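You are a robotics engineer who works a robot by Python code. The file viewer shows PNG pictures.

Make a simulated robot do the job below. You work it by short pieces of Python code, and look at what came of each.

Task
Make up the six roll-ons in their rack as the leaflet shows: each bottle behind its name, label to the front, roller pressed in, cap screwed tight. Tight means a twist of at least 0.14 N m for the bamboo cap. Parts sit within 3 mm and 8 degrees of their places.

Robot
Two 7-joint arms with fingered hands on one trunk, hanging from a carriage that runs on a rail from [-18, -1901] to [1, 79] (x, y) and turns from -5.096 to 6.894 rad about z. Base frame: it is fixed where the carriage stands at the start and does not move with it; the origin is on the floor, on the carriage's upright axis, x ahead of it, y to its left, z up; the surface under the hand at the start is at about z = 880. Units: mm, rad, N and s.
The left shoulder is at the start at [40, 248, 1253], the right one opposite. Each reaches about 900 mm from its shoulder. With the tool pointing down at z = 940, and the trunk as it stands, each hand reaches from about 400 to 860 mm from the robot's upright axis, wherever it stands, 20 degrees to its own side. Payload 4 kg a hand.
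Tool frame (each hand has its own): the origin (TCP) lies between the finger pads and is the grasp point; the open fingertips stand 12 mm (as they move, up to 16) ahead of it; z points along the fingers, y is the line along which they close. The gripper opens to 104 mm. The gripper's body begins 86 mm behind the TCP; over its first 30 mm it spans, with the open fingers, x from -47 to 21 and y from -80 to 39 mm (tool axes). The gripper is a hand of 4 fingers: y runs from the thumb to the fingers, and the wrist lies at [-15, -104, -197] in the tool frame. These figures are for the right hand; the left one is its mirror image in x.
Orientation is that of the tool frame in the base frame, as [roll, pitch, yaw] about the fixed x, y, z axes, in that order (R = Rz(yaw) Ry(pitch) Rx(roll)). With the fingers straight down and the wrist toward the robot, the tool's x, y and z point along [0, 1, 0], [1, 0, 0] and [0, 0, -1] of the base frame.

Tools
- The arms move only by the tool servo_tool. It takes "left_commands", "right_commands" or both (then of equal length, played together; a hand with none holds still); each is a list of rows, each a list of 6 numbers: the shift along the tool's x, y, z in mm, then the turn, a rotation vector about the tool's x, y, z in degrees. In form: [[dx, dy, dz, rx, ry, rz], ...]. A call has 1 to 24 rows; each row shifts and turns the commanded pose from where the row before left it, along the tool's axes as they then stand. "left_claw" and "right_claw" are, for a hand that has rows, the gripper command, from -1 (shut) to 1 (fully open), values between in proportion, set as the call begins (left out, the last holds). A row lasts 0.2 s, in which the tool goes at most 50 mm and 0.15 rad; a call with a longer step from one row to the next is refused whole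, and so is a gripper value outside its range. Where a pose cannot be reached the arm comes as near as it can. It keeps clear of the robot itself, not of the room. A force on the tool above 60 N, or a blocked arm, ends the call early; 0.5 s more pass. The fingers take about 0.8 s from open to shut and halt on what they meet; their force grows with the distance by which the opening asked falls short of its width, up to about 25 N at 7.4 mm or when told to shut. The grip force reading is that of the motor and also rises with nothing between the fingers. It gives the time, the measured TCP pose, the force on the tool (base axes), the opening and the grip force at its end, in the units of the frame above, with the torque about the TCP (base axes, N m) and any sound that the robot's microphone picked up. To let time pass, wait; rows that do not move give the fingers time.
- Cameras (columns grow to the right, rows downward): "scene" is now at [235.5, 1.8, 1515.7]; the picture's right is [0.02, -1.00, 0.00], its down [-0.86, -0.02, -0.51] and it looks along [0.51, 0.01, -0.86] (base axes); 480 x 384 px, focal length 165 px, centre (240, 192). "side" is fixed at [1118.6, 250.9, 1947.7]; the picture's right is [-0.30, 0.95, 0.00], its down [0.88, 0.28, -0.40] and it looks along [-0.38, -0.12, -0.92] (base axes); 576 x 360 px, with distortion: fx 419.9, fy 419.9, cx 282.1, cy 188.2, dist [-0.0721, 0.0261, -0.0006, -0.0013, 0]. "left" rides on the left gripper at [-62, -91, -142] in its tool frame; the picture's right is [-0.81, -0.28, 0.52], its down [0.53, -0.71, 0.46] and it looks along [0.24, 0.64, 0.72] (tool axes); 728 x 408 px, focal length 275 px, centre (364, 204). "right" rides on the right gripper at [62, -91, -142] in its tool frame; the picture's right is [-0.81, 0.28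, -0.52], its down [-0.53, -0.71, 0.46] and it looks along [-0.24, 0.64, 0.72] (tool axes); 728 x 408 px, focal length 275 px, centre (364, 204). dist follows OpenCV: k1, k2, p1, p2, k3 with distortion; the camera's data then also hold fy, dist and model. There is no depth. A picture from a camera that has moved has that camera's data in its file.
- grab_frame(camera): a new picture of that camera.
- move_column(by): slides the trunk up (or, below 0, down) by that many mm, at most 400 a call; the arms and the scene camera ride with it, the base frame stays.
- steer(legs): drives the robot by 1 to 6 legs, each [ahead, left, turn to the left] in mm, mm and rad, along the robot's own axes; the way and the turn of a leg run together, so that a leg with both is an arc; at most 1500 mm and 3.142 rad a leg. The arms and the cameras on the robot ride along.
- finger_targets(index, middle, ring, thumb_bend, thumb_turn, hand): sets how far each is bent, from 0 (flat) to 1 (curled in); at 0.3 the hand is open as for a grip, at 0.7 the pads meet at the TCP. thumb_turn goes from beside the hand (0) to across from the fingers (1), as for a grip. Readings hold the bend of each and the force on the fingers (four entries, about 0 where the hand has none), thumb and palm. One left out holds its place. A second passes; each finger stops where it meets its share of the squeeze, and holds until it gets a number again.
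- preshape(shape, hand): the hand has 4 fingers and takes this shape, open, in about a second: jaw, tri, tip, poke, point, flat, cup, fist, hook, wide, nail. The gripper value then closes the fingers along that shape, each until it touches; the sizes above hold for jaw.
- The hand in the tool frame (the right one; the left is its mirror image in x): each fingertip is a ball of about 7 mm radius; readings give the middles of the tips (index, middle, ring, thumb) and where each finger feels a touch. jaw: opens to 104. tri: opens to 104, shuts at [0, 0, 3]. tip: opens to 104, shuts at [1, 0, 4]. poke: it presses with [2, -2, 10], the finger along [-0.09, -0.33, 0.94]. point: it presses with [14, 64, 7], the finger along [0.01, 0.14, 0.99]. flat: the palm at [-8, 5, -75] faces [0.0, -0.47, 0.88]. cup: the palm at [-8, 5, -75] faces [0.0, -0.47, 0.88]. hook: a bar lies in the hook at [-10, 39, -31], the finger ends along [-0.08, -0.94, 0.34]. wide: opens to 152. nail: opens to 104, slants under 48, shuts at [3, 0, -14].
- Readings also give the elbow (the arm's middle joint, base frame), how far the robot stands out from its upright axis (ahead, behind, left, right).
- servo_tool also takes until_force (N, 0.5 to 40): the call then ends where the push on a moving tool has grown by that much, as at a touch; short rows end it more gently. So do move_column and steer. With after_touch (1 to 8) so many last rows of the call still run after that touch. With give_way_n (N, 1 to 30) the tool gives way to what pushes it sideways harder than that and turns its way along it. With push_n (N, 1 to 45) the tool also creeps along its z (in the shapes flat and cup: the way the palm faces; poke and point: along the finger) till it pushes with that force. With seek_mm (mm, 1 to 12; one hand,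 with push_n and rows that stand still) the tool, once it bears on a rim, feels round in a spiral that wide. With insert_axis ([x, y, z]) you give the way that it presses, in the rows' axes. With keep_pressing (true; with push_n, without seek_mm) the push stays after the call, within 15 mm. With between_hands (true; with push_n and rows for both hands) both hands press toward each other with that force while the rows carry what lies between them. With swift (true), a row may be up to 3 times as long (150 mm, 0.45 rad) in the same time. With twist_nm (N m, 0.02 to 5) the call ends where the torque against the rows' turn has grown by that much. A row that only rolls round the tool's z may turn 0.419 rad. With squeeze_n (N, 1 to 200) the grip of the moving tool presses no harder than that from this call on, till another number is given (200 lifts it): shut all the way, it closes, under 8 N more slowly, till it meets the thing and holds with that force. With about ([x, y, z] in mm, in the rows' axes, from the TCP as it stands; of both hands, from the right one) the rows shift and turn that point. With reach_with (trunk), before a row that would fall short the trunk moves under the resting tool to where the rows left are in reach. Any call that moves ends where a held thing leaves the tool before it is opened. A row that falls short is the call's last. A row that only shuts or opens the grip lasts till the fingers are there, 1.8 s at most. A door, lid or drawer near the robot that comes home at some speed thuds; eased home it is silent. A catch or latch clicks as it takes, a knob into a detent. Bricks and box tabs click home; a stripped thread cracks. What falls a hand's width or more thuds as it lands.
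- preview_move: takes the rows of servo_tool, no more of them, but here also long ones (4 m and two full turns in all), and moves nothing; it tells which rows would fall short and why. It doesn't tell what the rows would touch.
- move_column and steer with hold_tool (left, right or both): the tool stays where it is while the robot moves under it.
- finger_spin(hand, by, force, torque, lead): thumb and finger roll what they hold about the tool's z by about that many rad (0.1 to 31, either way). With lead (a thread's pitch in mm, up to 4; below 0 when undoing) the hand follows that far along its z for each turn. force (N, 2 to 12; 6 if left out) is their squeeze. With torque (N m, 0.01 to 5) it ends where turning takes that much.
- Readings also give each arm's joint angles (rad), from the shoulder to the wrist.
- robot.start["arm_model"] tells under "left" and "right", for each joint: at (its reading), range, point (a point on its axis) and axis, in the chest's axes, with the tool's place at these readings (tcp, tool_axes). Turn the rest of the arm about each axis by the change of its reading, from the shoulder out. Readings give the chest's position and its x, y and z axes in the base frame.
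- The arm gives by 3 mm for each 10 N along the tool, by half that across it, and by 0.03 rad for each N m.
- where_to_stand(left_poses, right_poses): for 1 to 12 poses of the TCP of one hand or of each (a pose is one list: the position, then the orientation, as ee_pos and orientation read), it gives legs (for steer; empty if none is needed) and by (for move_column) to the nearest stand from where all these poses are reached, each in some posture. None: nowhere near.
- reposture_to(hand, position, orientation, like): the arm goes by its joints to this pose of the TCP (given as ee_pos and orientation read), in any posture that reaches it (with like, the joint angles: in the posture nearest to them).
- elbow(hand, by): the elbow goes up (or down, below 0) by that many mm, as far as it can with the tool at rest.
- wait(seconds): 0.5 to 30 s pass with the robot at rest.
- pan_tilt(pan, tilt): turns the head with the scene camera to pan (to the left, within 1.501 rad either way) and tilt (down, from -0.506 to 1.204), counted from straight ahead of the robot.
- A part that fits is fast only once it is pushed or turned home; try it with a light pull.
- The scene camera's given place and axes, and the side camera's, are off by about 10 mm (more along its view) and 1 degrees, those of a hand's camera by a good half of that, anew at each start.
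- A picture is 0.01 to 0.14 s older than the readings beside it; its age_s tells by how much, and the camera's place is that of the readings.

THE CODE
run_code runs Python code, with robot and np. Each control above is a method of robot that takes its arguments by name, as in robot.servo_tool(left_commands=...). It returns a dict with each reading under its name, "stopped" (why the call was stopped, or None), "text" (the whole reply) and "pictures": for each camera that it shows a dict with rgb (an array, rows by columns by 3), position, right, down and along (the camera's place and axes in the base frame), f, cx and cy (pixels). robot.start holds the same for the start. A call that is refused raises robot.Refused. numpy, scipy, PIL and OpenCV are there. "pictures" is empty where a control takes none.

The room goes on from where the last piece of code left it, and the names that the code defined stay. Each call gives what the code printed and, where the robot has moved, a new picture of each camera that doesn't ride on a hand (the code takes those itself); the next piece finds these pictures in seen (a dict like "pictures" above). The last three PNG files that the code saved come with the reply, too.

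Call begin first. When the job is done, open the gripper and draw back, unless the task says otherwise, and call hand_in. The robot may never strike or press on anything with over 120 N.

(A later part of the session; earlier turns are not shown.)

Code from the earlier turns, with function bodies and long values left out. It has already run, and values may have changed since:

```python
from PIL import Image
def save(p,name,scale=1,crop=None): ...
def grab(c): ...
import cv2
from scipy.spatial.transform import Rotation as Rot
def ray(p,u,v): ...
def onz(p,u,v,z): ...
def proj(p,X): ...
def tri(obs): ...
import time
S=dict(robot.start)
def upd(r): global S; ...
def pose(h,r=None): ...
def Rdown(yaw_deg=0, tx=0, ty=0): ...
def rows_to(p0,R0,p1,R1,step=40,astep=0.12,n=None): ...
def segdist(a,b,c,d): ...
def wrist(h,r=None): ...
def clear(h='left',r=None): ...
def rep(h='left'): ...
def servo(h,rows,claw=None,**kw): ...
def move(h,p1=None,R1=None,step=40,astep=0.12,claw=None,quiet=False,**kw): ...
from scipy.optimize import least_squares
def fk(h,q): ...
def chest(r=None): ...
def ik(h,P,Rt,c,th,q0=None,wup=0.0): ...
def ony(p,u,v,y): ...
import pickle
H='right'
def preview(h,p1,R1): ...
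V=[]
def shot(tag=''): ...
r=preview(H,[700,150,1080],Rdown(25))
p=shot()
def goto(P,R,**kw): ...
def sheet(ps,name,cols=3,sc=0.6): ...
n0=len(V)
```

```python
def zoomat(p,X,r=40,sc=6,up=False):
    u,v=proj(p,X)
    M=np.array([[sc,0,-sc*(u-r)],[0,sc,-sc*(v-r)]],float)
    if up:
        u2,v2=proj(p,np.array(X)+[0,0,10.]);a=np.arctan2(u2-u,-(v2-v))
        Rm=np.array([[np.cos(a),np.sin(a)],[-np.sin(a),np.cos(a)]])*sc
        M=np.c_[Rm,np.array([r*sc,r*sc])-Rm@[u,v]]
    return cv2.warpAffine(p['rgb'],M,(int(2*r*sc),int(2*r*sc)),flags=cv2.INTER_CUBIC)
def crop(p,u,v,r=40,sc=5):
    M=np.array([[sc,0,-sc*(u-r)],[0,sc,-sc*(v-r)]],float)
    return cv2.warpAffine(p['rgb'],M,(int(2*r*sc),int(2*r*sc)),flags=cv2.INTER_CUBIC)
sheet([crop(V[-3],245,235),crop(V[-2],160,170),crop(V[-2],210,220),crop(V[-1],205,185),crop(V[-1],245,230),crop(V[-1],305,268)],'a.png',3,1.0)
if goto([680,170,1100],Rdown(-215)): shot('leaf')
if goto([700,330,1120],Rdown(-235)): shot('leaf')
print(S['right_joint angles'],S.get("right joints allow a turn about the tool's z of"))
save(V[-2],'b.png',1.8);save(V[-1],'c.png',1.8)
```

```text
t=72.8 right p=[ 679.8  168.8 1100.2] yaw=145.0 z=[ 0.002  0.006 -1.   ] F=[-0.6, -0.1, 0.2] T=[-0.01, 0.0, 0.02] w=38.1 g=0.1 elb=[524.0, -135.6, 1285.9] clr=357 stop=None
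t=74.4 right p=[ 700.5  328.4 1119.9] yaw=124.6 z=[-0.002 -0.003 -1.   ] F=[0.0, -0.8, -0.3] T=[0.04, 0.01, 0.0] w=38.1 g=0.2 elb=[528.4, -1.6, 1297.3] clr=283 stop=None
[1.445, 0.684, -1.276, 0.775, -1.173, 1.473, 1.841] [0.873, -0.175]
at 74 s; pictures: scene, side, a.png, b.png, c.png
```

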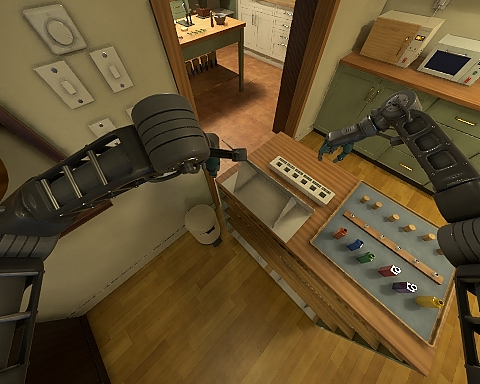

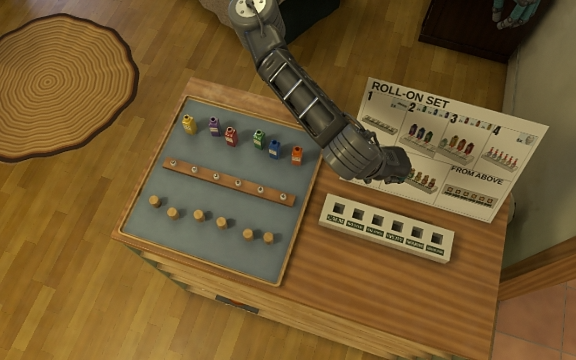

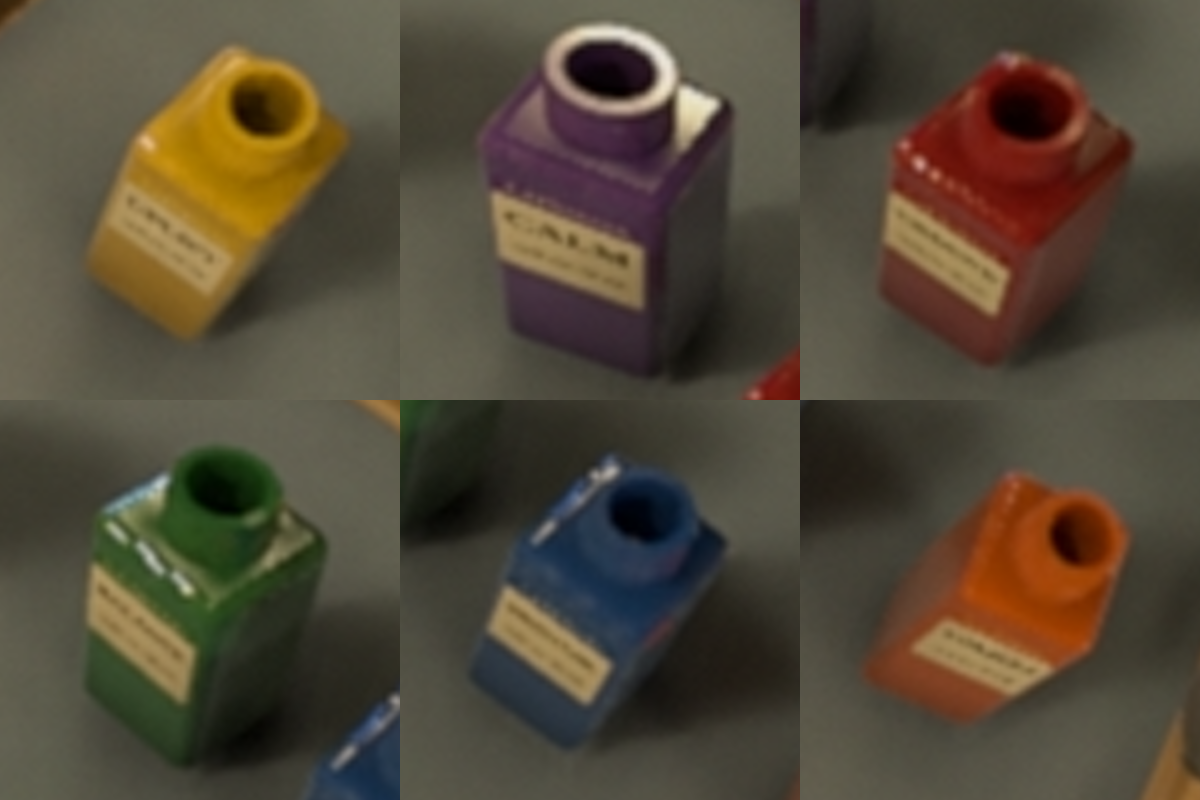

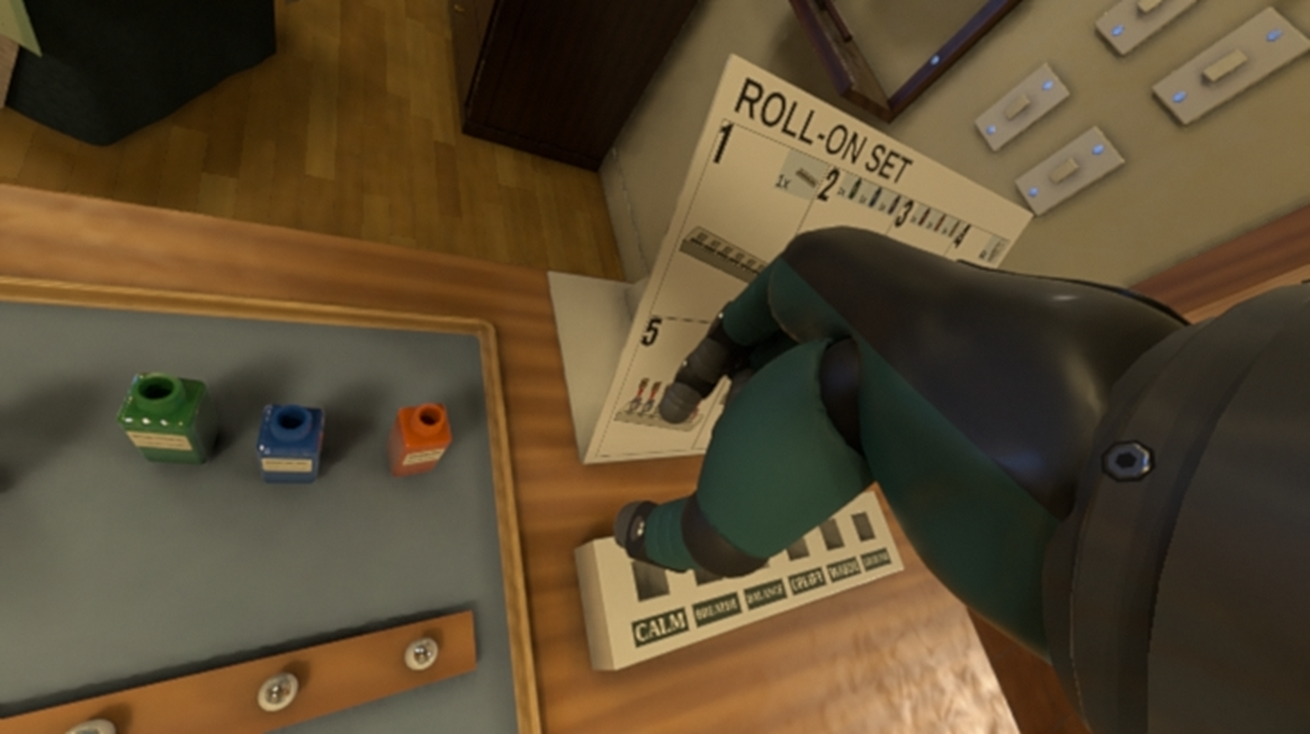

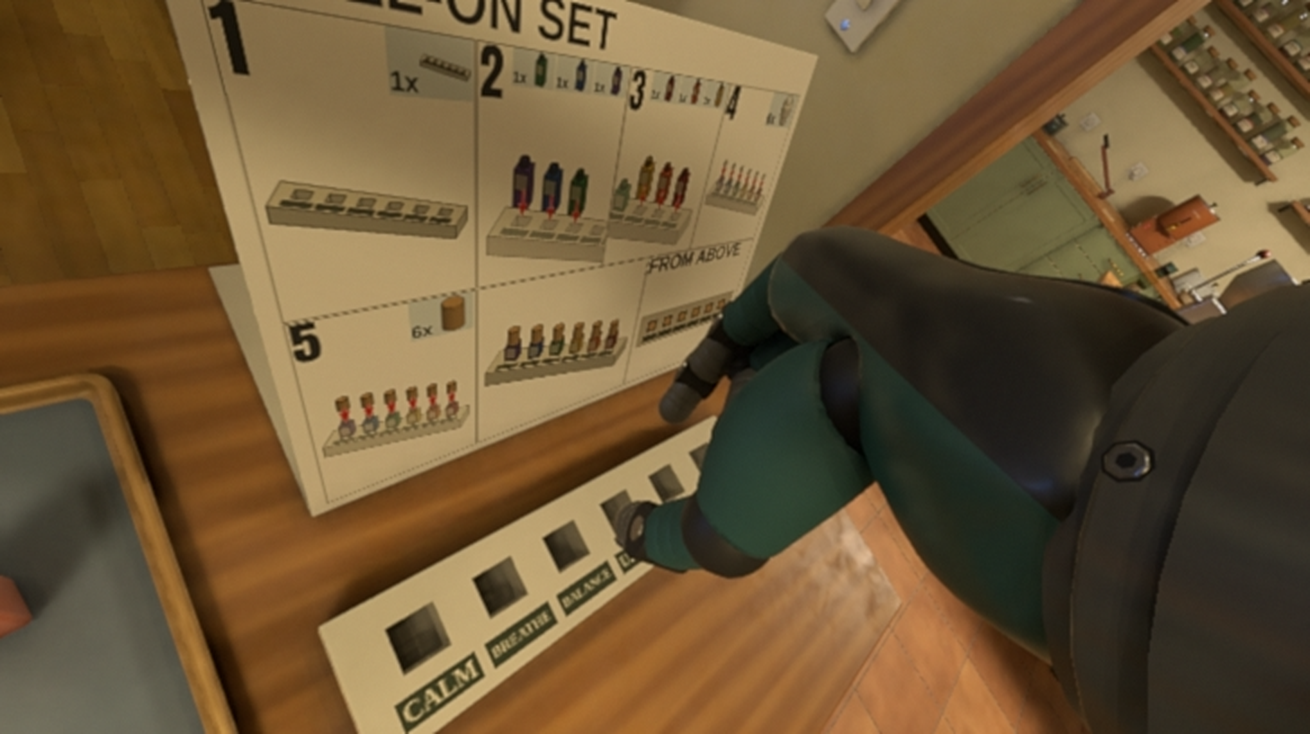

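```python
n0=len(V)
if goto([690,330,1030],Rdown(-250)): shot('rack')
goto([680,170,1100],Rdown(-215))
goto([620,0,1060],Rdown(-150))
if goto([640,60,1040],Rdown(-100)): shot('tray')
if goto([660,80,1040],Rdown(-50)): shot('tray')
if goto([700,120,1040],Rdown(0)): shot('tray')
if goto([720,220,1020],Rdown(15)): shot('rack')
print(S['right_joint angles'])
if goto([720,300,1020],Rdown(30)): shot('rack')
print(S['right_joint angles'])
sheet(V[n0:],'a.png')
```

```text
t=75.4 right p=[ 690.   332.4 1028.4] yaw=110.2 z=[-0.004  0.002 -1.   ] F=[0.1, -0.5, 0.2] T=[0.01, 0.0, 0.02] w=38.1 g=0.1 elb=[526.4, -39.7, 1253.3] clr=256 stop=None
t=77.0 right p=[ 680.4  169.2 1100.2] yaw=145.2 z=[ 0.007  0.007 -1.   ] F=[-0.3, 0.3, -0.4] T=[0.0, 0.0, -0.01] w=38.1 g=0.0 elb=[527.6, -131.7, 1282.6] clr=356 stop=None
t=79.5 right p=[ 618.    -2.2 1061.7] yaw=-150.2 z=[-0.009 -0.006 -1.   ] F=[-0.3, -0.3, 0.6] T=[-0.05, 0.03, -0.03] w=38.1 g=0.2 elb=[500.2, -222.9, 1302.3] clr=334 stop=None
t=81.5 right p=[ 639.5   61.2 1039.9] yaw=-100.1 z=[ 0.006 -0.002 -1.   ] F=[0.4, -0.3, 1.4] T=[-0.01, 0.02, -0.02] w=38.1 g=0.0 elb=[521.6, -155.6, 1311.7] clr=228 stop=None
t=83.5 right p=[ 659.3   81.  1041.8] yaw=-49.9 z=[-0.003 -0.004 -1.   ] F=[-0.2, 0.1, -1.2] T=[0.0, -0.03, -0.01] w=38.1 g=0.0 elb=[513.4, -184.1, 1319.8] clr=191 stop=None
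t=85.6 right p=[ 701.4  120.  1038.9] yaw=0.2 z=[ 0.001  0.006 -1.   ] F=[0.0, -0.7, -0.2] T=[0.0, 0.02, 0.0] w=38.1 g=0.1 elb=[495.8, -224.4, 1314.9] clr=229 stop=None
t=87.1 right p=[ 719.3  219.8 1019.4] yaw=14.7 z=[-0.001 -0.006 -1.   ] F=[0.0, -0.4, 0.1] T=[-0.02, -0.01, -0.01] w=38.1 g=0.0 elb=[529.7, -146.8, 1311.0] clr=199 stop=None
[1.485, 1.143, -1.758, 1.689, -2.293, 1.096, -1.784]
t=88.2 right p=[ 717.8  299.1 1018.7] yaw=30.3 z=[ 0.002  0.001 -1.   ] F=[-0.2, -0.6, 0.8] T=[0.0, 0.03, 0.03] w=38.1 g=0.1 elb=[534.6, -92.9, 1303.7] clr=196 stop=None
[1.473, 0.972, -1.738, 1.504, -2.197, 0.934, -2.053]
at 88 s; pictures: scene, side, a.png
```

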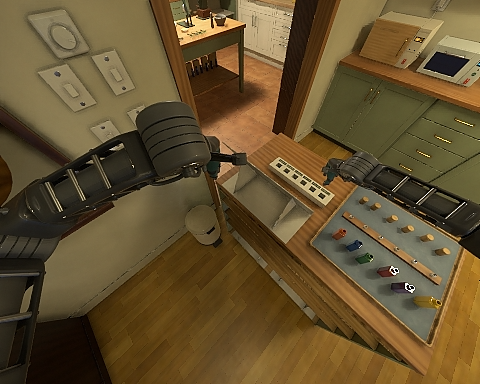

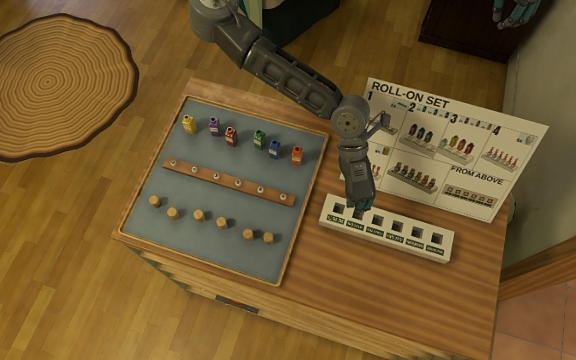

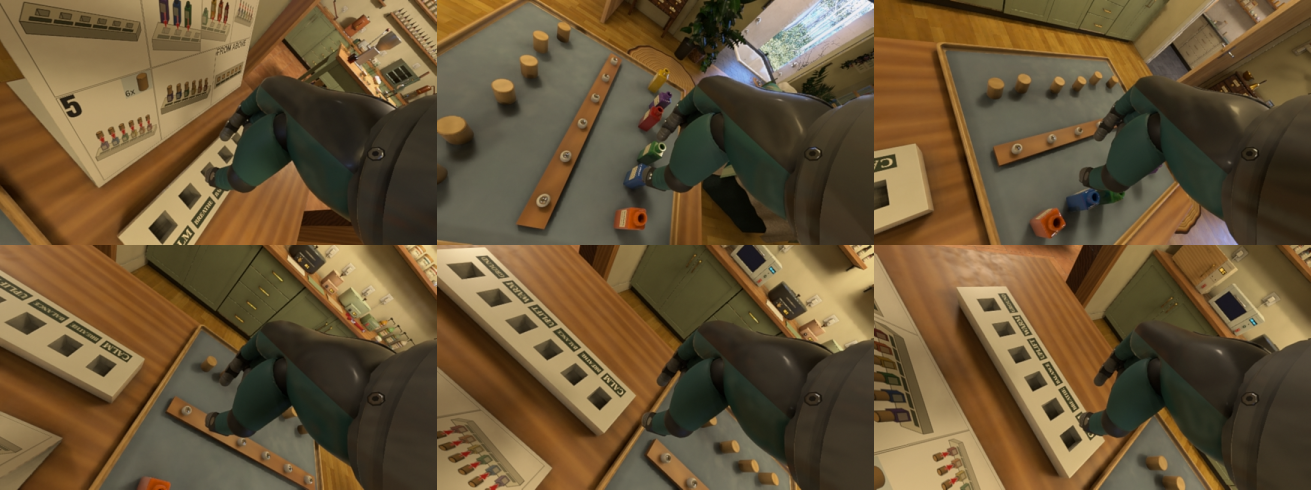

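```python
n0=len(V)
r=upd(robot.steer(legs=[[0,0,0.37]],hold_tool='right')); rep(H); print(S['robot x, y, heading'],S['chest position'],S['left_ee_pos'],S['right_joint angles'])
shot('rack')
for P,R in [([720,400,1010],Rdown(20)),([720,480,1000],Rdown(10)),([710,520,1000],Rdown(35)),([700,420,1000],Rdown(70)),([700,330,990],Rdown(0))]:
    if goto(P,R): shot('rack')
    print(S['right_joint angles'])
sheet(V[n0:],'a.png')
```

```text
t=91.6 right p=[ 721.3  291.2 1018.7] yaw=29.5 z=[ 0.001  0.004 -1.   ] F=[-0.8, 0.9, 0.0] T=[-0.01, 0.01, 0.01] w=38.1 g=0.1 elb=[551.3, -97.2, 1323.8] clr=200 stop=None
[-0.6, 71.2, 1.173] [1.2, 70.8, 1329.5] [145.6, 573.4, 1250.3] [1.401, 1.613, -1.712, 1.833, -2.274, 0.925, -1.957]
t=93.3 right p=[ 720.9  401.3 1011.7] yaw=20.1 z=[ 0.001  0.002 -1.   ] F=[0.9, 0.8, -0.4] T=[0.02, 0.02, 0.01] w=38.1 g=0.1 elb=[567.8, 14.9, 1303.2] clr=183 stop=None
[1.386, 1.251, -1.66, 1.557, -2.288, 1.101, -1.756]
t=94.2 right p=[720.6 477.7 999.3] yaw=9.9 z=[-0.001 -0.003 -1.   ] F=[0.2, -0.1, 0.2] T=[0.01, -0.02, 0.0] w=38.1 g=0.0 elb=[552.5, 109.6, 1291.2] clr=167 stop=None
[1.391, 0.946, -1.669, 1.229, -2.26, 1.197, -1.635]
t=95.3 right p=[707.9 519.4 999. ] yaw=35.1 z=[ 0.005 -0.006 -1.   ] F=[0.3, 0.6, 0.6] T=[0.01, 0.01, 0.0] w=38.1 g=0.2 elb=[550.5, 115.2, 1284.8] clr=168 stop=None
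[1.384, 0.927, -1.656, 1.169, -2.171, 0.925, -2.066]
t=97.0 right p=[702.2 421.  999.1] yaw=70.0 z=[ 0.    0.01 -1.  ] F=[0.1, 0.7, -0.1] T=[-0.02, 0.01, 0.02] w=38.1 g=0.0 elb=[571.5, -1.1, 1299.6] clr=214 stop=None
[1.33, 1.3, -1.632, 1.449, -1.707, 0.623, -2.971]
t=99.6 right p=[699.9 329.7 990.4] yaw=-0.2 z=[-0.003  0.    -1.   ] F=[0.4, -0.7, 0.4] T=[-0.03, 0.02, 0.03] w=38.1 g=0.0 elb=[570.1, -17.1, 1303.0] clr=149 stop=None
[1.299, 1.349, -1.639, 1.737, -2.356, 1.326, -1.363]
at 100 s; pictures: scene, side, a.png
```

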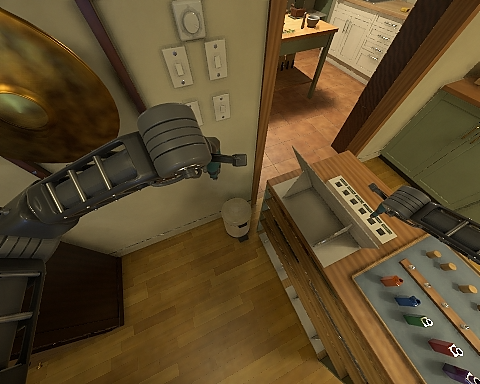

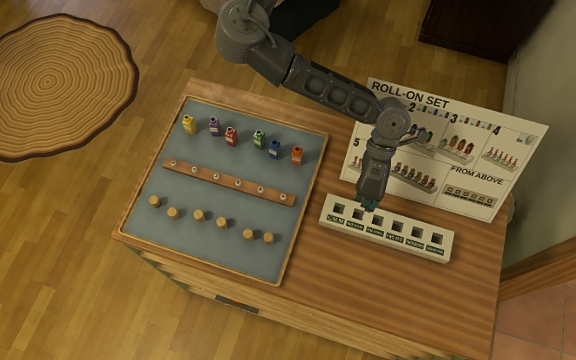

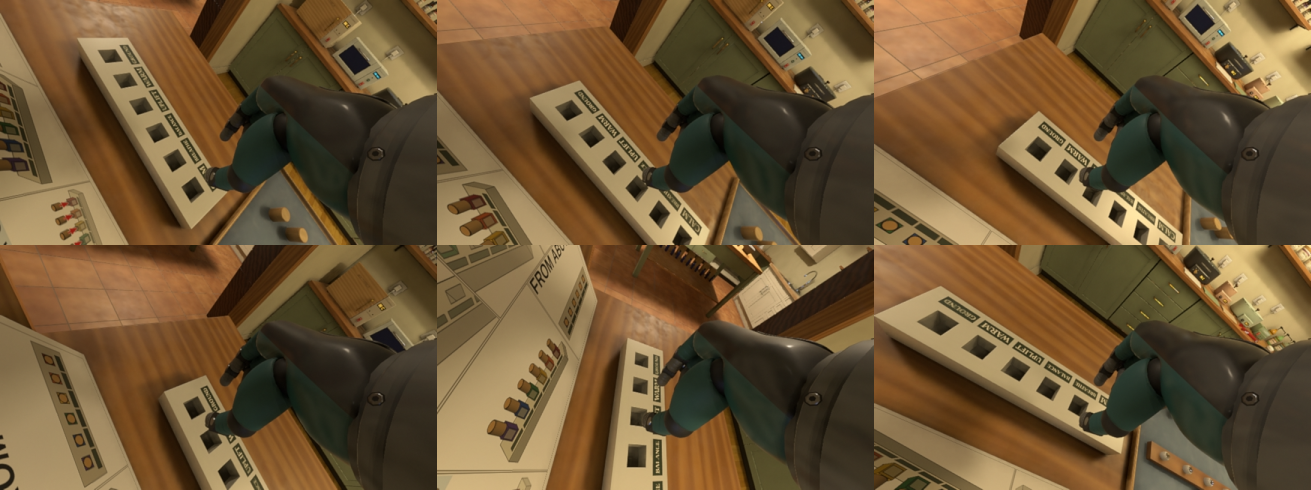

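```python
pickle.dump(V,open('V.pkl','wb'))
HM=np.full((408,728),255,np.uint8)
poly=np.array([(1092,235),(990,262),(850,225),(700,185),(660,190),(600,255),(545,335),(550,355),(585,355),(578,410),(510,415),(508,460),(560,485),(640,480),(725,410),(790,500),(875,560),(880,612),(1092,612)])/1.5
cv2.fillPoly(HM,[poly.astype(np.int32)],0); HM=cv2.erode(HM,np.ones((15,15),np.uint8))
sift=cv2.SIFT_create(contrastThreshold=0.015,enable_precise_upscale=True)
def feats(p):
    g=cv2.cvtColor(p['rgb'],cv2.COLOR_RGB2GRAY)
    k,d=sift.detectAndCompute(g,HM)
    d=np.sqrt(d/(d.sum(1,keepdims=True)+1e-6))
    return np.array([x.pt for x in k]),d.astype(np.float32),np.array([x.size for x in k])
t=time.time()
F=[feats(p) for p in V]; print([len(f[0]) for f in F],time.time()-t)
def camR(p):
    M=np.array([p['right'],p['down'],p['along']]).T
    u,_,vt=np.linalg.svd(M);return u@vt
def dirs(p,uv):
    d=np.c_[(uv[:,0]-p['cx'])/p['f'],(uv[:,1]-p['cy'])/p['f'],np.ones(len(uv))]@camR(p).T
    return d/np.linalg.norm(d,axis=1,keepdims=True)
bf=cv2.BFMatcher()
pairs=[]
for i in range(len(V)):
    for j in range(i+1,len(V)):
        m=bf.knnMatch(F[i][1],F[j][1],k=2)
        m=[(a.queryIdx,a.trainIdx) for a,b in m if a.distance<0.72*b.distance]
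        if len(m)<6: continue
        m=np.array(m);a=dirs(V[i],F[i][0][m[:,0]]);b=dirs(V[j],F[j][0][m[:,1]])
        bl=V[j]['position']-V[i]['position']
        if np.linalg.norm(bl)<20: 
            ok=(a*b).sum(1)>0.995
        else:
            n=np.cross(a,bl);n/=np.linalg.norm(n,axis=1,keepdims=True)
            ok=np.abs((n*b).sum(1))<0.04
        if ok.sum()>=6: pairs.append((i,j,m[ok]))
print(len(pairs),sum(len(x[2]) for x in pairs),time.time()-t)
```

```text
[1171, 917, 898, 818, 726, 595, 791, 895, 700, 1021, 1143, 967, 931, 872, 932, 896, 1315, 1384, 1192, 790, 893, 975, 1078, 1042, 919, 731, 646, 1088, 900] 7.056230783462524
182 8215 17.609994411468506
at 100 s; pictures: none, as the robot has not moved
```

```python
import scipy.sparse as sp, scipy.sparse.linalg as spl
def build_tracks(pairs):
    par={}
    def fd(a):
        while par.setdefault(a,a)!=a:
            par[a]=par[par[a]];a=par[a]
        return a
    key=lambda i,k:(i,tuple(np.round(F[i][0][k],2)))
    for i,j,m in pairs:
        for a,b in m: par[fd(key(i,a))]=fd(key(j,b))
    T={}
    for a in list(par): T.setdefault(fd(a),[]).append(a)
    return [t for t in T.values() if len(set(x[0] for x in t))==len(t) and len(t)>=2]
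TR=build_tracks(pairs)
obs=[];X0=[]
for t in TR:
    X,res=tri([(V[i],*uv) for i,uv in t])
    zs=[(X-V[i]['position'])@V[i]['along'] for i,uv in t]
    if min(zs)<60 or max(zs)>4000 or np.abs(res).max()>12: continue
    if len(t)<3 and max(zs)>700: continue
    ds=np.array([(X-V[i]['position'])/np.linalg.norm(X-V[i]['position']) for i,uv in t])
    if (ds@ds.T).min()>0.9995: continue
    for i,uv in t: obs.append((i,len(X0),*uv))
    X0.append(X)
obs=np.array(obs);X0=np.array(X0);print(len(X0),len(obs),(X0[:,2]>850).sum())
vi=obs[:,0].astype(int);pi=obs[:,1].astype(int);UV=obs[:,2:]
C0=np.array([p['position'] for p in V]);R0s=np.array([camR(p) for p in V]);TC=np.array([pose('right',p['S'])[0] for p in V])
def predict(g,c,X):
    dR=Rot.from_rotvec(c[:,3:]).as_matrix()
    Cg=C0+R0s@g[:3];Rg=R0s@Rot.from_rotvec(g[3:6]).as_matrix()
    Cc=TC+np.einsum('nij,nj->ni',dR,Cg-TC)+c[:,:3];Rc=dR@Rg
    Y=np.einsum('nji,nj->ni',Rc[vi],X[pi]-Cc[vi]);xy=Y[:,:2]/Y[:,2:]
    xy=xy*(1+g[7]*(xy**2).sum(1,keepdims=True))
    return xy*(275.2+g[6])+[364+g[8],204+g[9]]-UV
def BA(X,gsig,csig=(0.7,0.002),it=25):
    g=np.zeros(10);c=np.zeros((len(V),6));X=X.copy();n=len(obs);nv=len(V)
    pr=np.r_[1/np.array(gsig),np.tile([1/csig[0]]*3+[1/csig[1]]*3,nv),np.zeros(X.size)]
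    for k in range(it):
        r=predict(g,c,X);e=np.linalg.norm(r,axis=1);sc=max(0.6,4*0.75**k)
        w=np.repeat(1/0.45/np.sqrt(1+(e/sc)**2)/ (1+(e/sc/4)**2),2)
        I=[];J=[];D=[];rows=np.arange(2*n)
        for a in range(10):
            d=np.zeros(10);d[a]=1e-5;I.append(rows);J.append(np.full(2*n,a));D.append((predict(g+d,c,X)-r).ravel()/1e-5)
        for a in range(6):
            d=np.zeros(6);d[a]=1e-5;I.append(rows);J.append(np.repeat(10+vi*6+a,2));D.append((predict(g,c+d,X)-r).ravel()/1e-5)
        for a in range(3):
            d=np.zeros(3);d[a]=1e-3;I.append(rows);J.append(np.repeat(10+nv*6+pi*3+a,2));D.append((predict(g,c,X+d)-r).ravel()/1e-3)
        Jm=sp.csr_matrix((np.concatenate([x*w for x in D]),(np.concatenate(I),np.concatenate(J))))
        x=np.r_[g,c.ravel(),X.ravel()]
        A=(Jm.T@Jm+sp.diags(pr**2+2e-5)).tocsc();b=-Jm.T@(r.ravel()*w)-pr**2*x
        lu=spl.splu(A,permc_spec='MMD_AT_PLUS_A',diag_pivot_thresh=0);dx=lu.solve(b);x=x+dx
        g=x[:10];c=x[10:10+nv*6].reshape(-1,6);X=x[10+nv*6:].reshape(-1,3)
    sd=[np.sqrt(lu.solve(np.eye(1,len(x),a)[0])[a]) for a in range(10)]
    e=np.linalg.norm(predict(g,c,X),axis=1)
    print('g',np.round(g,4).tolist(),'\nsd',np.round(sd,4).tolist(),'med',np.median(e),'c rms',c.std(0)*[1,1,1,1e3,1e3,1e3])
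    return g,c,X,e
t=time.time()
g,cc,XB,e=BA(X0,[5,5,5,.01,.01,.01,3,.05,2,2]);print(time.time()-t)
print(np.round(cc*[1,1,1,1e3,1e3,1e3],1))
```

```text
1038 3155 846
g [-1.2239, -0.4279, -3.4945, -0.0051, -0.0028, -0.0057, -0.1327, -0.0009, -0.1697, -0.9528] 
sd [0.9153, 0.8006, 1.2648, 0.0011, 0.001, 0.0007, 0.2816, 0.0005, 0.2908, 0.3004] med 0.1873038797735936 c rms [0.515 0.657 0.51  1.257 1.226 2.535]
3.0756659507751465
[[-0.5 -1.1  0.3  0.5 -0.2 -1.5]
 [ 0.4 -0.4 -0.4  0.9 -1.3  0.9]
 [-0.2  0.6  1.5 -1.9 -1.6 -1.3]
 [-0.1  0.3  0.3  0.4 -0.8  0.1]
 [ 0.5 -0.2  0.4 -0.2 -1.2  1.6]
 [-0.5  0.8  0.1  0.5  1.9 -0.9]
 [-0.7  0.5 -0.7 -0.8 -1.6 -0.7]
 [-0.4 -0.  -0.5  0.3 -0.8  0.8]
 [ 0.1 -0.2 -0.3  0.4  0.3 -0.9]
 [ 0.1  0.2 -0.6 -1.8 -2.2 -1.3]
 [-0.6 -1.3 -0.  -1.1 -2.3 -0.2]
 [ 0.1 -0.1 -0.1  1.1 -1.   1.1]
 [ 0.4  0.1  0.4 -1.1 -0.7 -0.1]
 [-0.1  1.   0.8  2.1  0.9 -0.5]
 [-0.7  1.  -0.3  0.5 -0.4  0.2]
 [ 0.6 -0.2  0.2 -1.4  0.4 -1.2]
 [ 0.3  0.7  0.4  1.9 -1.   5.3]
 [-0.8 -0.3 -0.1  0.1  0.7 -0.4]
 [ 1.1 -0.7 -0.1  0.9  2.3 -0. ]
 [ 0.1 -0.2  0.6 -0.7  0.6 -2.2]
 [-0.1 -1.  -0.6 -0.9  1.5  0.9]
 [ 0.3  0.4 -0.9 -0.3  0.6  0.9]
 [ 0.5  0.2 -0.7  1.3  1.4 -6.3]
 [ 0.6 -0.3 -0.5  0.6  1.1 -0.1]
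 [-1.2  0.1  0.  -2.3  1.3 -0.8]
 [ 0.4  0.8  0.5  0.3 -0.7 -0.3]
 [ 0.5 -0.9  0.3 -1.3  0.2 -2.8]
 [ 0.  -0.9 -0.  -0.3 -0.9 -0.3]
 [-0.3  1.3  0.1  3.3  1.   9.4]]
at 100 s; pictures: none, as the robot has not moved
```

```python
def predict(g,c,X):
    dR=Rot.from_rotvec(c[:,3:]).as_matrix()
    Cg=C0+R0s@g[:3];Rg=R0s@Rot.from_rotvec(g[3:6]).as_matrix()
    Cc=TC+np.einsum('nij,nj->ni',dR,Cg-TC)+c[:,:3];Rc=dR@Rg
    Y=np.einsum('nji,nj->ni',Rc[vi],X[pi]-Cc[vi]);xy=Y[:,:2]/Y[:,2:]
    xy=xy*(1+g[7]*(xy**2).sum(1,keepdims=True))
    return xy*(275.2+g[6])+[363.5+g[8],203.5+g[9]]-UV
G,cc,XB,e=BA(X0,[5,5,5,.01,.01,.01,.01,1e-5,.01,.01],(0.6,0.002))
def cal(p,c=None):
    R0=camR(p);Cg=np.array(p['position'])+R0@G[:3];Rg=R0@Rot.from_rotvec(G[3:6]).as_matrix()
    if c is not None:
        tc=pose('right',p['S'])[0];dR=Rot.from_rotvec(c[3:]).as_matrix();Cg=tc+dR@(Cg-tc)+c[:3];Rg=dR@Rg
    q=dict(p);q.update(position=Cg,right=Rg[:,0],down=Rg[:,1],along=Rg[:,2],cx=363.5,cy=203.5,f=275.2);return q
VC=[cal(p,c) for p,c in zip(V,cc)]
cnt=np.bincount(pi);good=(cnt>=3)&(np.bincount(pi,e)/cnt<0.5)
P_=XB[good]
m=(P_[:,0]>705)&(P_[:,0]<740)&(P_[:,1]>250)&(P_[:,1]<580)&(P_[:,2]>895);print('rack z',np.percentile(P_[m,2],[10,25,50,75,90]),m.sum())
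m=(P_[:,0]>400)&(P_[:,0]<960)&(P_[:,1]>-300)&(P_[:,1]<700)&(P_[:,2]>860)&(P_[:,2]<900);print(np.histogram(P_[m,2],np.arange(870,900,1.5)))
def ortho(p,x0,x1,y0,y1,z,sc=4):
    # rows: x increasing downward ; cols: y increasing right (as seen from the front)
    ys=y0+(np.arange(int((y1-y0)*sc))+.5)/sc;xs=x0+(np.arange(int((x1-x0)*sc))+.5)/sc
    Y,X=np.meshgrid(ys,xs);P=np.stack([X,Y,np.full_like(X,z)],-1).reshape(-1,3)
    uv=proj(p,P).reshape(*X.shape,2).astype(np.float32)
    return cv2.remap(p['rgb'],uv[...,0],uv[...,1],cv2.INTER_CUBIC)
zr=np.median(P_[(P_[:,0]>705)&(P_[:,0]<740)&(P_[:,1]>250)&(P_[:,1]<580)&(P_[:,2]>895),2])
Image.fromarray(np.vstack([ortho(VC[i],650,750,230,590,zr,3) for i in (21,22,24,28)])).save('a.png')
```

```text
g [-1.0223, -0.4803, -3.5532, -0.0069, -0.0047, -0.0059, -0.0004, -0.0, 0.0002, -0.0005] 
sd [0.8071, 0.708, 1.0825, 0.0007, 0.0007, 0.0006, 0.01, 0.0, 0.01, 0.01] med 0.18791399996509978 c rms [0.48  0.632 0.49  1.287 1.143 2.63 ]
rack z [909.107 910.195 912.007 912.85  913.356] 3
(array([0, 0, 1, 2, 1, 0, 3, 2, 1, 2, 5, 1, 7, 3, 2, 1, 4, 1, 0]), array([870. , 871.5, 873. , 874.5, 876. , 877.5, 879. , 880.5, 882. , 883.5, 885. , 886.5, 888. , 889.5, 891. , 892.5, 894. , 895.5, 897. , 898.5]))
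at 100 s; pictures: a.png
```

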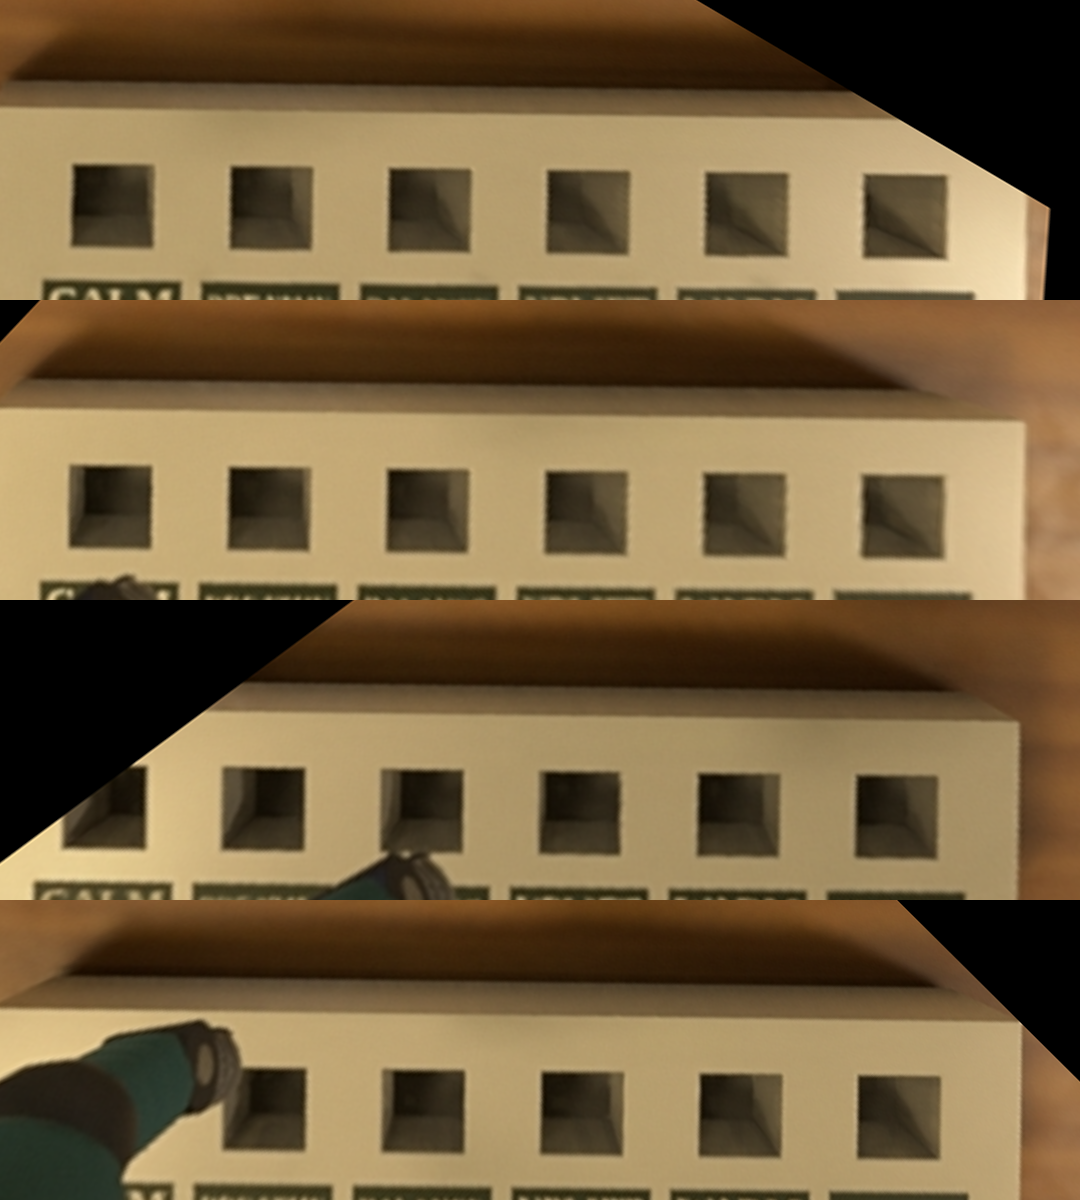

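```python
from scipy.ndimage import map_coordinates, gaussian_filter
def prep(p):
    if 'fl' not in p:
        p['fl']=np.stack([gaussian_filter(p['rgb'][...,k].astype(float),0.5) for k in range(3)],-1)
    return p['fl']
def samp(p,uv):
    im=prep(p);return np.stack([map_coordinates(im[...,k],[uv[...,1],uv[...,0]],order=3 if False else 1,mode='nearest') for k in range(3)],-1)
def edges(p,P,Pn,rng=4,pol=0,mask=HM,Pt=None,thr=3):
    # P: 3D points, Pn: 3D points a bit outward, Pt: a bit along the edge
    uv=proj(p,P);n=proj(p,Pn)-uv
    if Pt is not None:
        t=proj(p,Pt)-uv;n2=np.c_[t[:,1],-t[:,0]];n=n2*np.sign((n2*n).sum(1))[:,None]
    n/=np.linalg.norm(n,axis=1,keepdims=True)+1e-9
    s=np.arange(-rng-.5,rng+.51,0.25)
    I=samp(p,uv[:,None]+n[:,None]*s[None,:,None]);D=I[:,4:]-I[:,:-4];s=s[2:-2]
    g=np.linalg.norm(D,axis=2) if pol==0 else pol*D.mean(2)
    g=gaussian_filter(g,(0,1.2));k=np.clip(g.argmax(1),1,len(s)-2);i=np.arange(len(k))
    a,b,c=g[i,k-1],g[i,k],g[i,k+1];off=s[k]+0.25*np.clip(0.5*(a-c)/np.minimum(a-2*b+c,-1e-6),-1,1)
    ok=(b>thr)&(k>1)&(k<len(s)-2)&(uv[:,0]>4)&(uv[:,0]<723)&(uv[:,1]>4)&(uv[:,1]<403)&((P-p['position'])@p['along']>30)
    if mask is not None: ok&=mask[np.clip(uv[:,1].astype(int),0,407),np.clip(uv[:,0].astype(int),0,727)]>0
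    return uv+n*off[:,None],n,ok
def efit(model,x0,views,rngs=(6,4,2.5,1.5),pol=0,prior=None,mask=HM,thr=3,fs=0.4):
    x=np.array(x0,float);x0=x.copy()
    for rng in rngs:
        E=[]
        for p in views:
            P,Pn,Pt,vis=model(x,p);t,n,ok=edges(p,P,Pn,rng,pol,mask,Pt,thr);E.append((p,t,n,ok&vis))
        def f(x):
            r=[((proj(p,model(x,p)[0])-t)*n).sum(1)[ok] for p,t,n,ok in E]
            if prior is not None: r.append((x-x0)/np.array(prior)*0.3)
            return np.concatenate(r)
        s=least_squares(f,x,loss='cauchy',f_scale=max(fs,rng/5));x=s.x
    return x,np.median(np.abs(s.fun)),[int(e[3].sum()) for e in E]
def rack_model(x,p):
    x0,y0,z,a,pitch,w=x;ex=np.array([np.cos(a),np.sin(a),0]);ey=np.array([-np.sin(a),np.cos(a),0])
    P=[];N=[];T=[];t=np.linspace(-.38,.38,7)[:,None]
    for k in range(6):
        c=np.array([x0,y0,z])+ey*pitch*(k-2.5)
        for n,tt in((ex,ey),(-ex,ey),(ey,ex),(-ey,ex)):
            q=c+n*w/2+tt*t*w;P.append(q);N.append(q+n);T.append(q+tt)
    P=np.vstack(P);return P,np.vstack(N),np.vstack(T),np.ones(len(P),bool)
rv=[VC[i] for i in (0,15,16,17,20,21,22,23,24,25,26,27,28)]
RK,m,n=efit(rack_model,[717,399,916,-0.012,53,27.5],rv,pol=1);print(RK,m,n)
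for p in rv:
    x,m,n=efit(rack_model,RK,[p],rngs=(3,1.5),pol=1,prior=[50,50,1e-3,1e-5,1e-3,1e-3]);print(np.round(x[:2]-RK[:2],2),round(m,2),n)
HOLE=[np.array([RK[0]-np.sin(RK[3])*RK[4]*(k-2.5),RK[1]+np.cos(RK[3])*RK[4]*(k-2.5),RK[2]]) for k in range(6)];print(HOLE)
Image.fromarray(np.vstack([ortho(VC[i],670,770,220,580,RK[2],3) for i in (16,22,24,28)])).save('a.png')
```

```text
[718.737 397.461 916.09   -0.013  51.972  27.065] 0.12389366056305698 [168, 28, 96, 67, 86, 168, 162, 164, 146, 116, 63, 95, 129]
[-0.1 -0.1] 0.08 [168]
[ 0.08 -0.51] 0.11 [28]
[ 0.03 -0.  ] 0.12 [96]
[ 0.07 -0.16] 0.08 [67]
[-0.2   0.03] 0.1 [86]
[-0.06 -0.02] 0.11 [168]
[0.05 0.1 ] 0.12 [162]
[-0.01  0.06] 0.1 [164]
[0.19 0.07] 0.1 [146]
[-0.09 -0.21] 0.13 [115]
[ 0.1  -0.04] 0.07 [63]
[-0.01  0.12] 0.09 [95]
[0. 0.] 0.09 [129]
[array([717.046, 267.543, 916.09 ]), array([717.722, 319.51 , 916.09 ]), array([718.398, 371.478, 916.09 ]), array([719.075, 423.445, 916.09 ]), array([719.751, 475.413, 916.09 ]), array([720.427, 527.38 , 916.09 ])]
at 100 s; pictures: a.png
```

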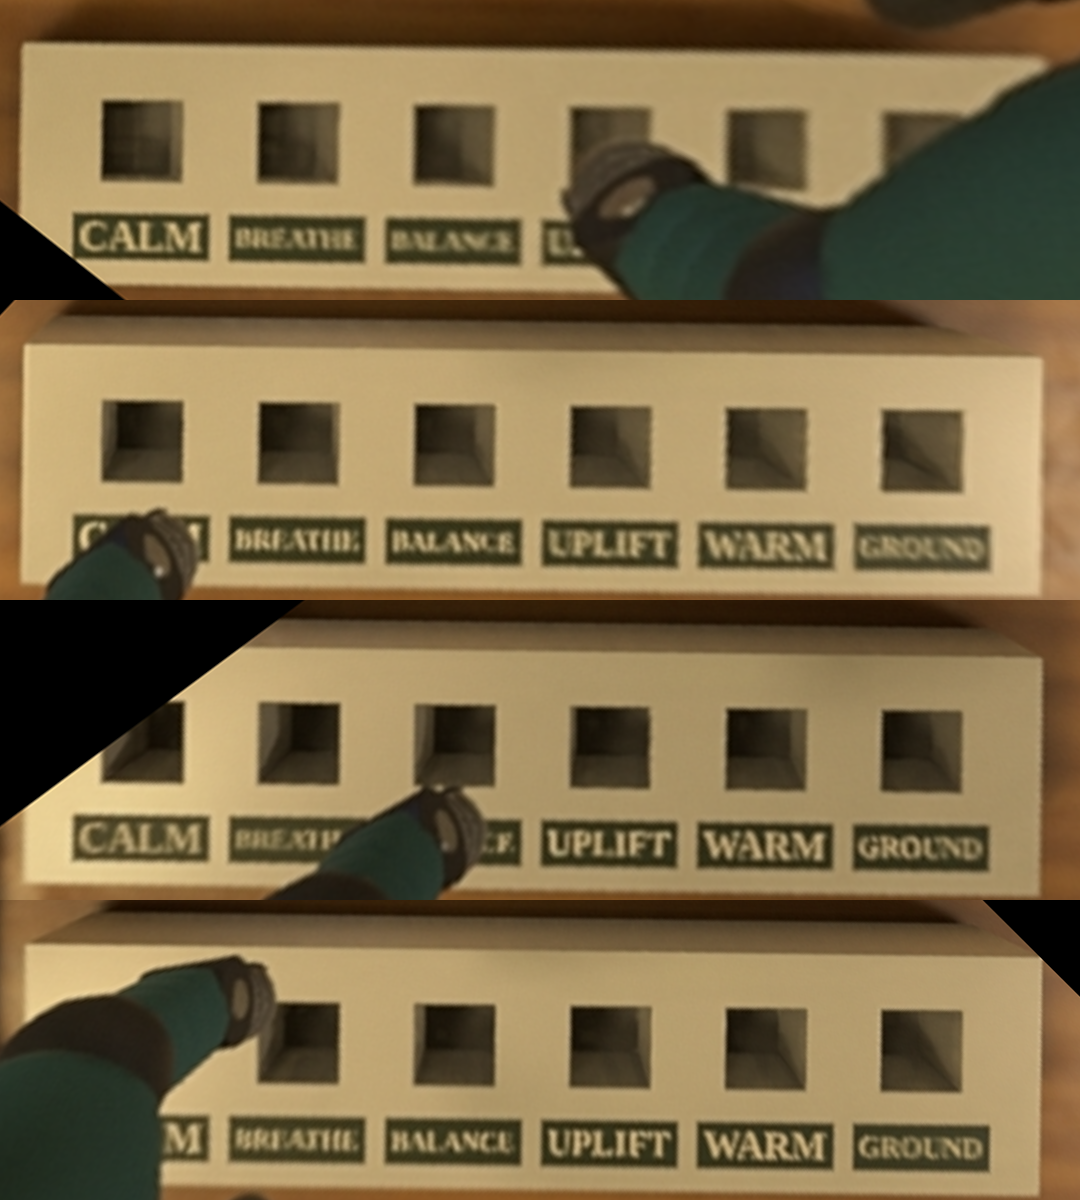

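```python
B0={}
for n,o in dict(orange=[(1,68/1.5,321/1.5),(14,318,255)],blue=[(1,190/1.5,408/1.5),(14,254,213)],green=[(1,247/1.5,509/1.5),(10,415/1.5,549/1.5),(14,210,163)],red=[(1,404/1.5,571/1.5),(10,406/1.5,387/1.5),(14,93,110)],purple=[(10,447/1.5,308/1.5),(14,33,48),(12,337,253)],yellow=[(10,438/1.5,215/1.5),(12,258,215)]).items():
    X,res=tri([(VC[i],u,v) for i,u,v in o]);B0[n]=X;print(n,X,res)
def inview(p,X,m=25):
    if (np.array(X)-p['position'])@p['along']<40: return False
    u,v=proj(p,X);return m<u<728-m and m<v<408-m and HM[int(v),int(u)]>0
rows=[]
for n,X in B0.items():
    vs=[p for p in VC if inview(p,X) and inview(p,X-[0,0,65])]
    vs.sort(key=lambda p:np.linalg.norm((p['position']-X)[:2]))
    rows.append(np.hstack([ortho(p,X[0]-25,X[0]+25,X[1]-25,X[1]+25,X[2]-10,4) for p in (vs*2)[:6]]))
Image.fromarray(np.vstack(rows)).save('a.png')
```

```text
orange [605.683 117.379 958.066] [[2.3, 0.7], [1.4, -0.0]]
blue [605.565  55.041 959.633] [[0.6, 0.1], [0.4, 0.0]]
green [587.813   4.649 957.599] [[0.6, 0.1], [-0.1, -0.0], [0.6, 0.0]]
red [603.648 -72.58  957.568] [[1.2, -0.7], [1.1, 0.1], [0.6, 0.9]]
purple [ 586.78  -130.322  955.438] [[0.2, -0.5], [0.4, 0.9], [0.2, -0.0]]
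yellow [ 601.897 -202.333  957.184] [[0.8, -0.2], [-0.4, 1.0]]
at 100 s; pictures: a.png
```

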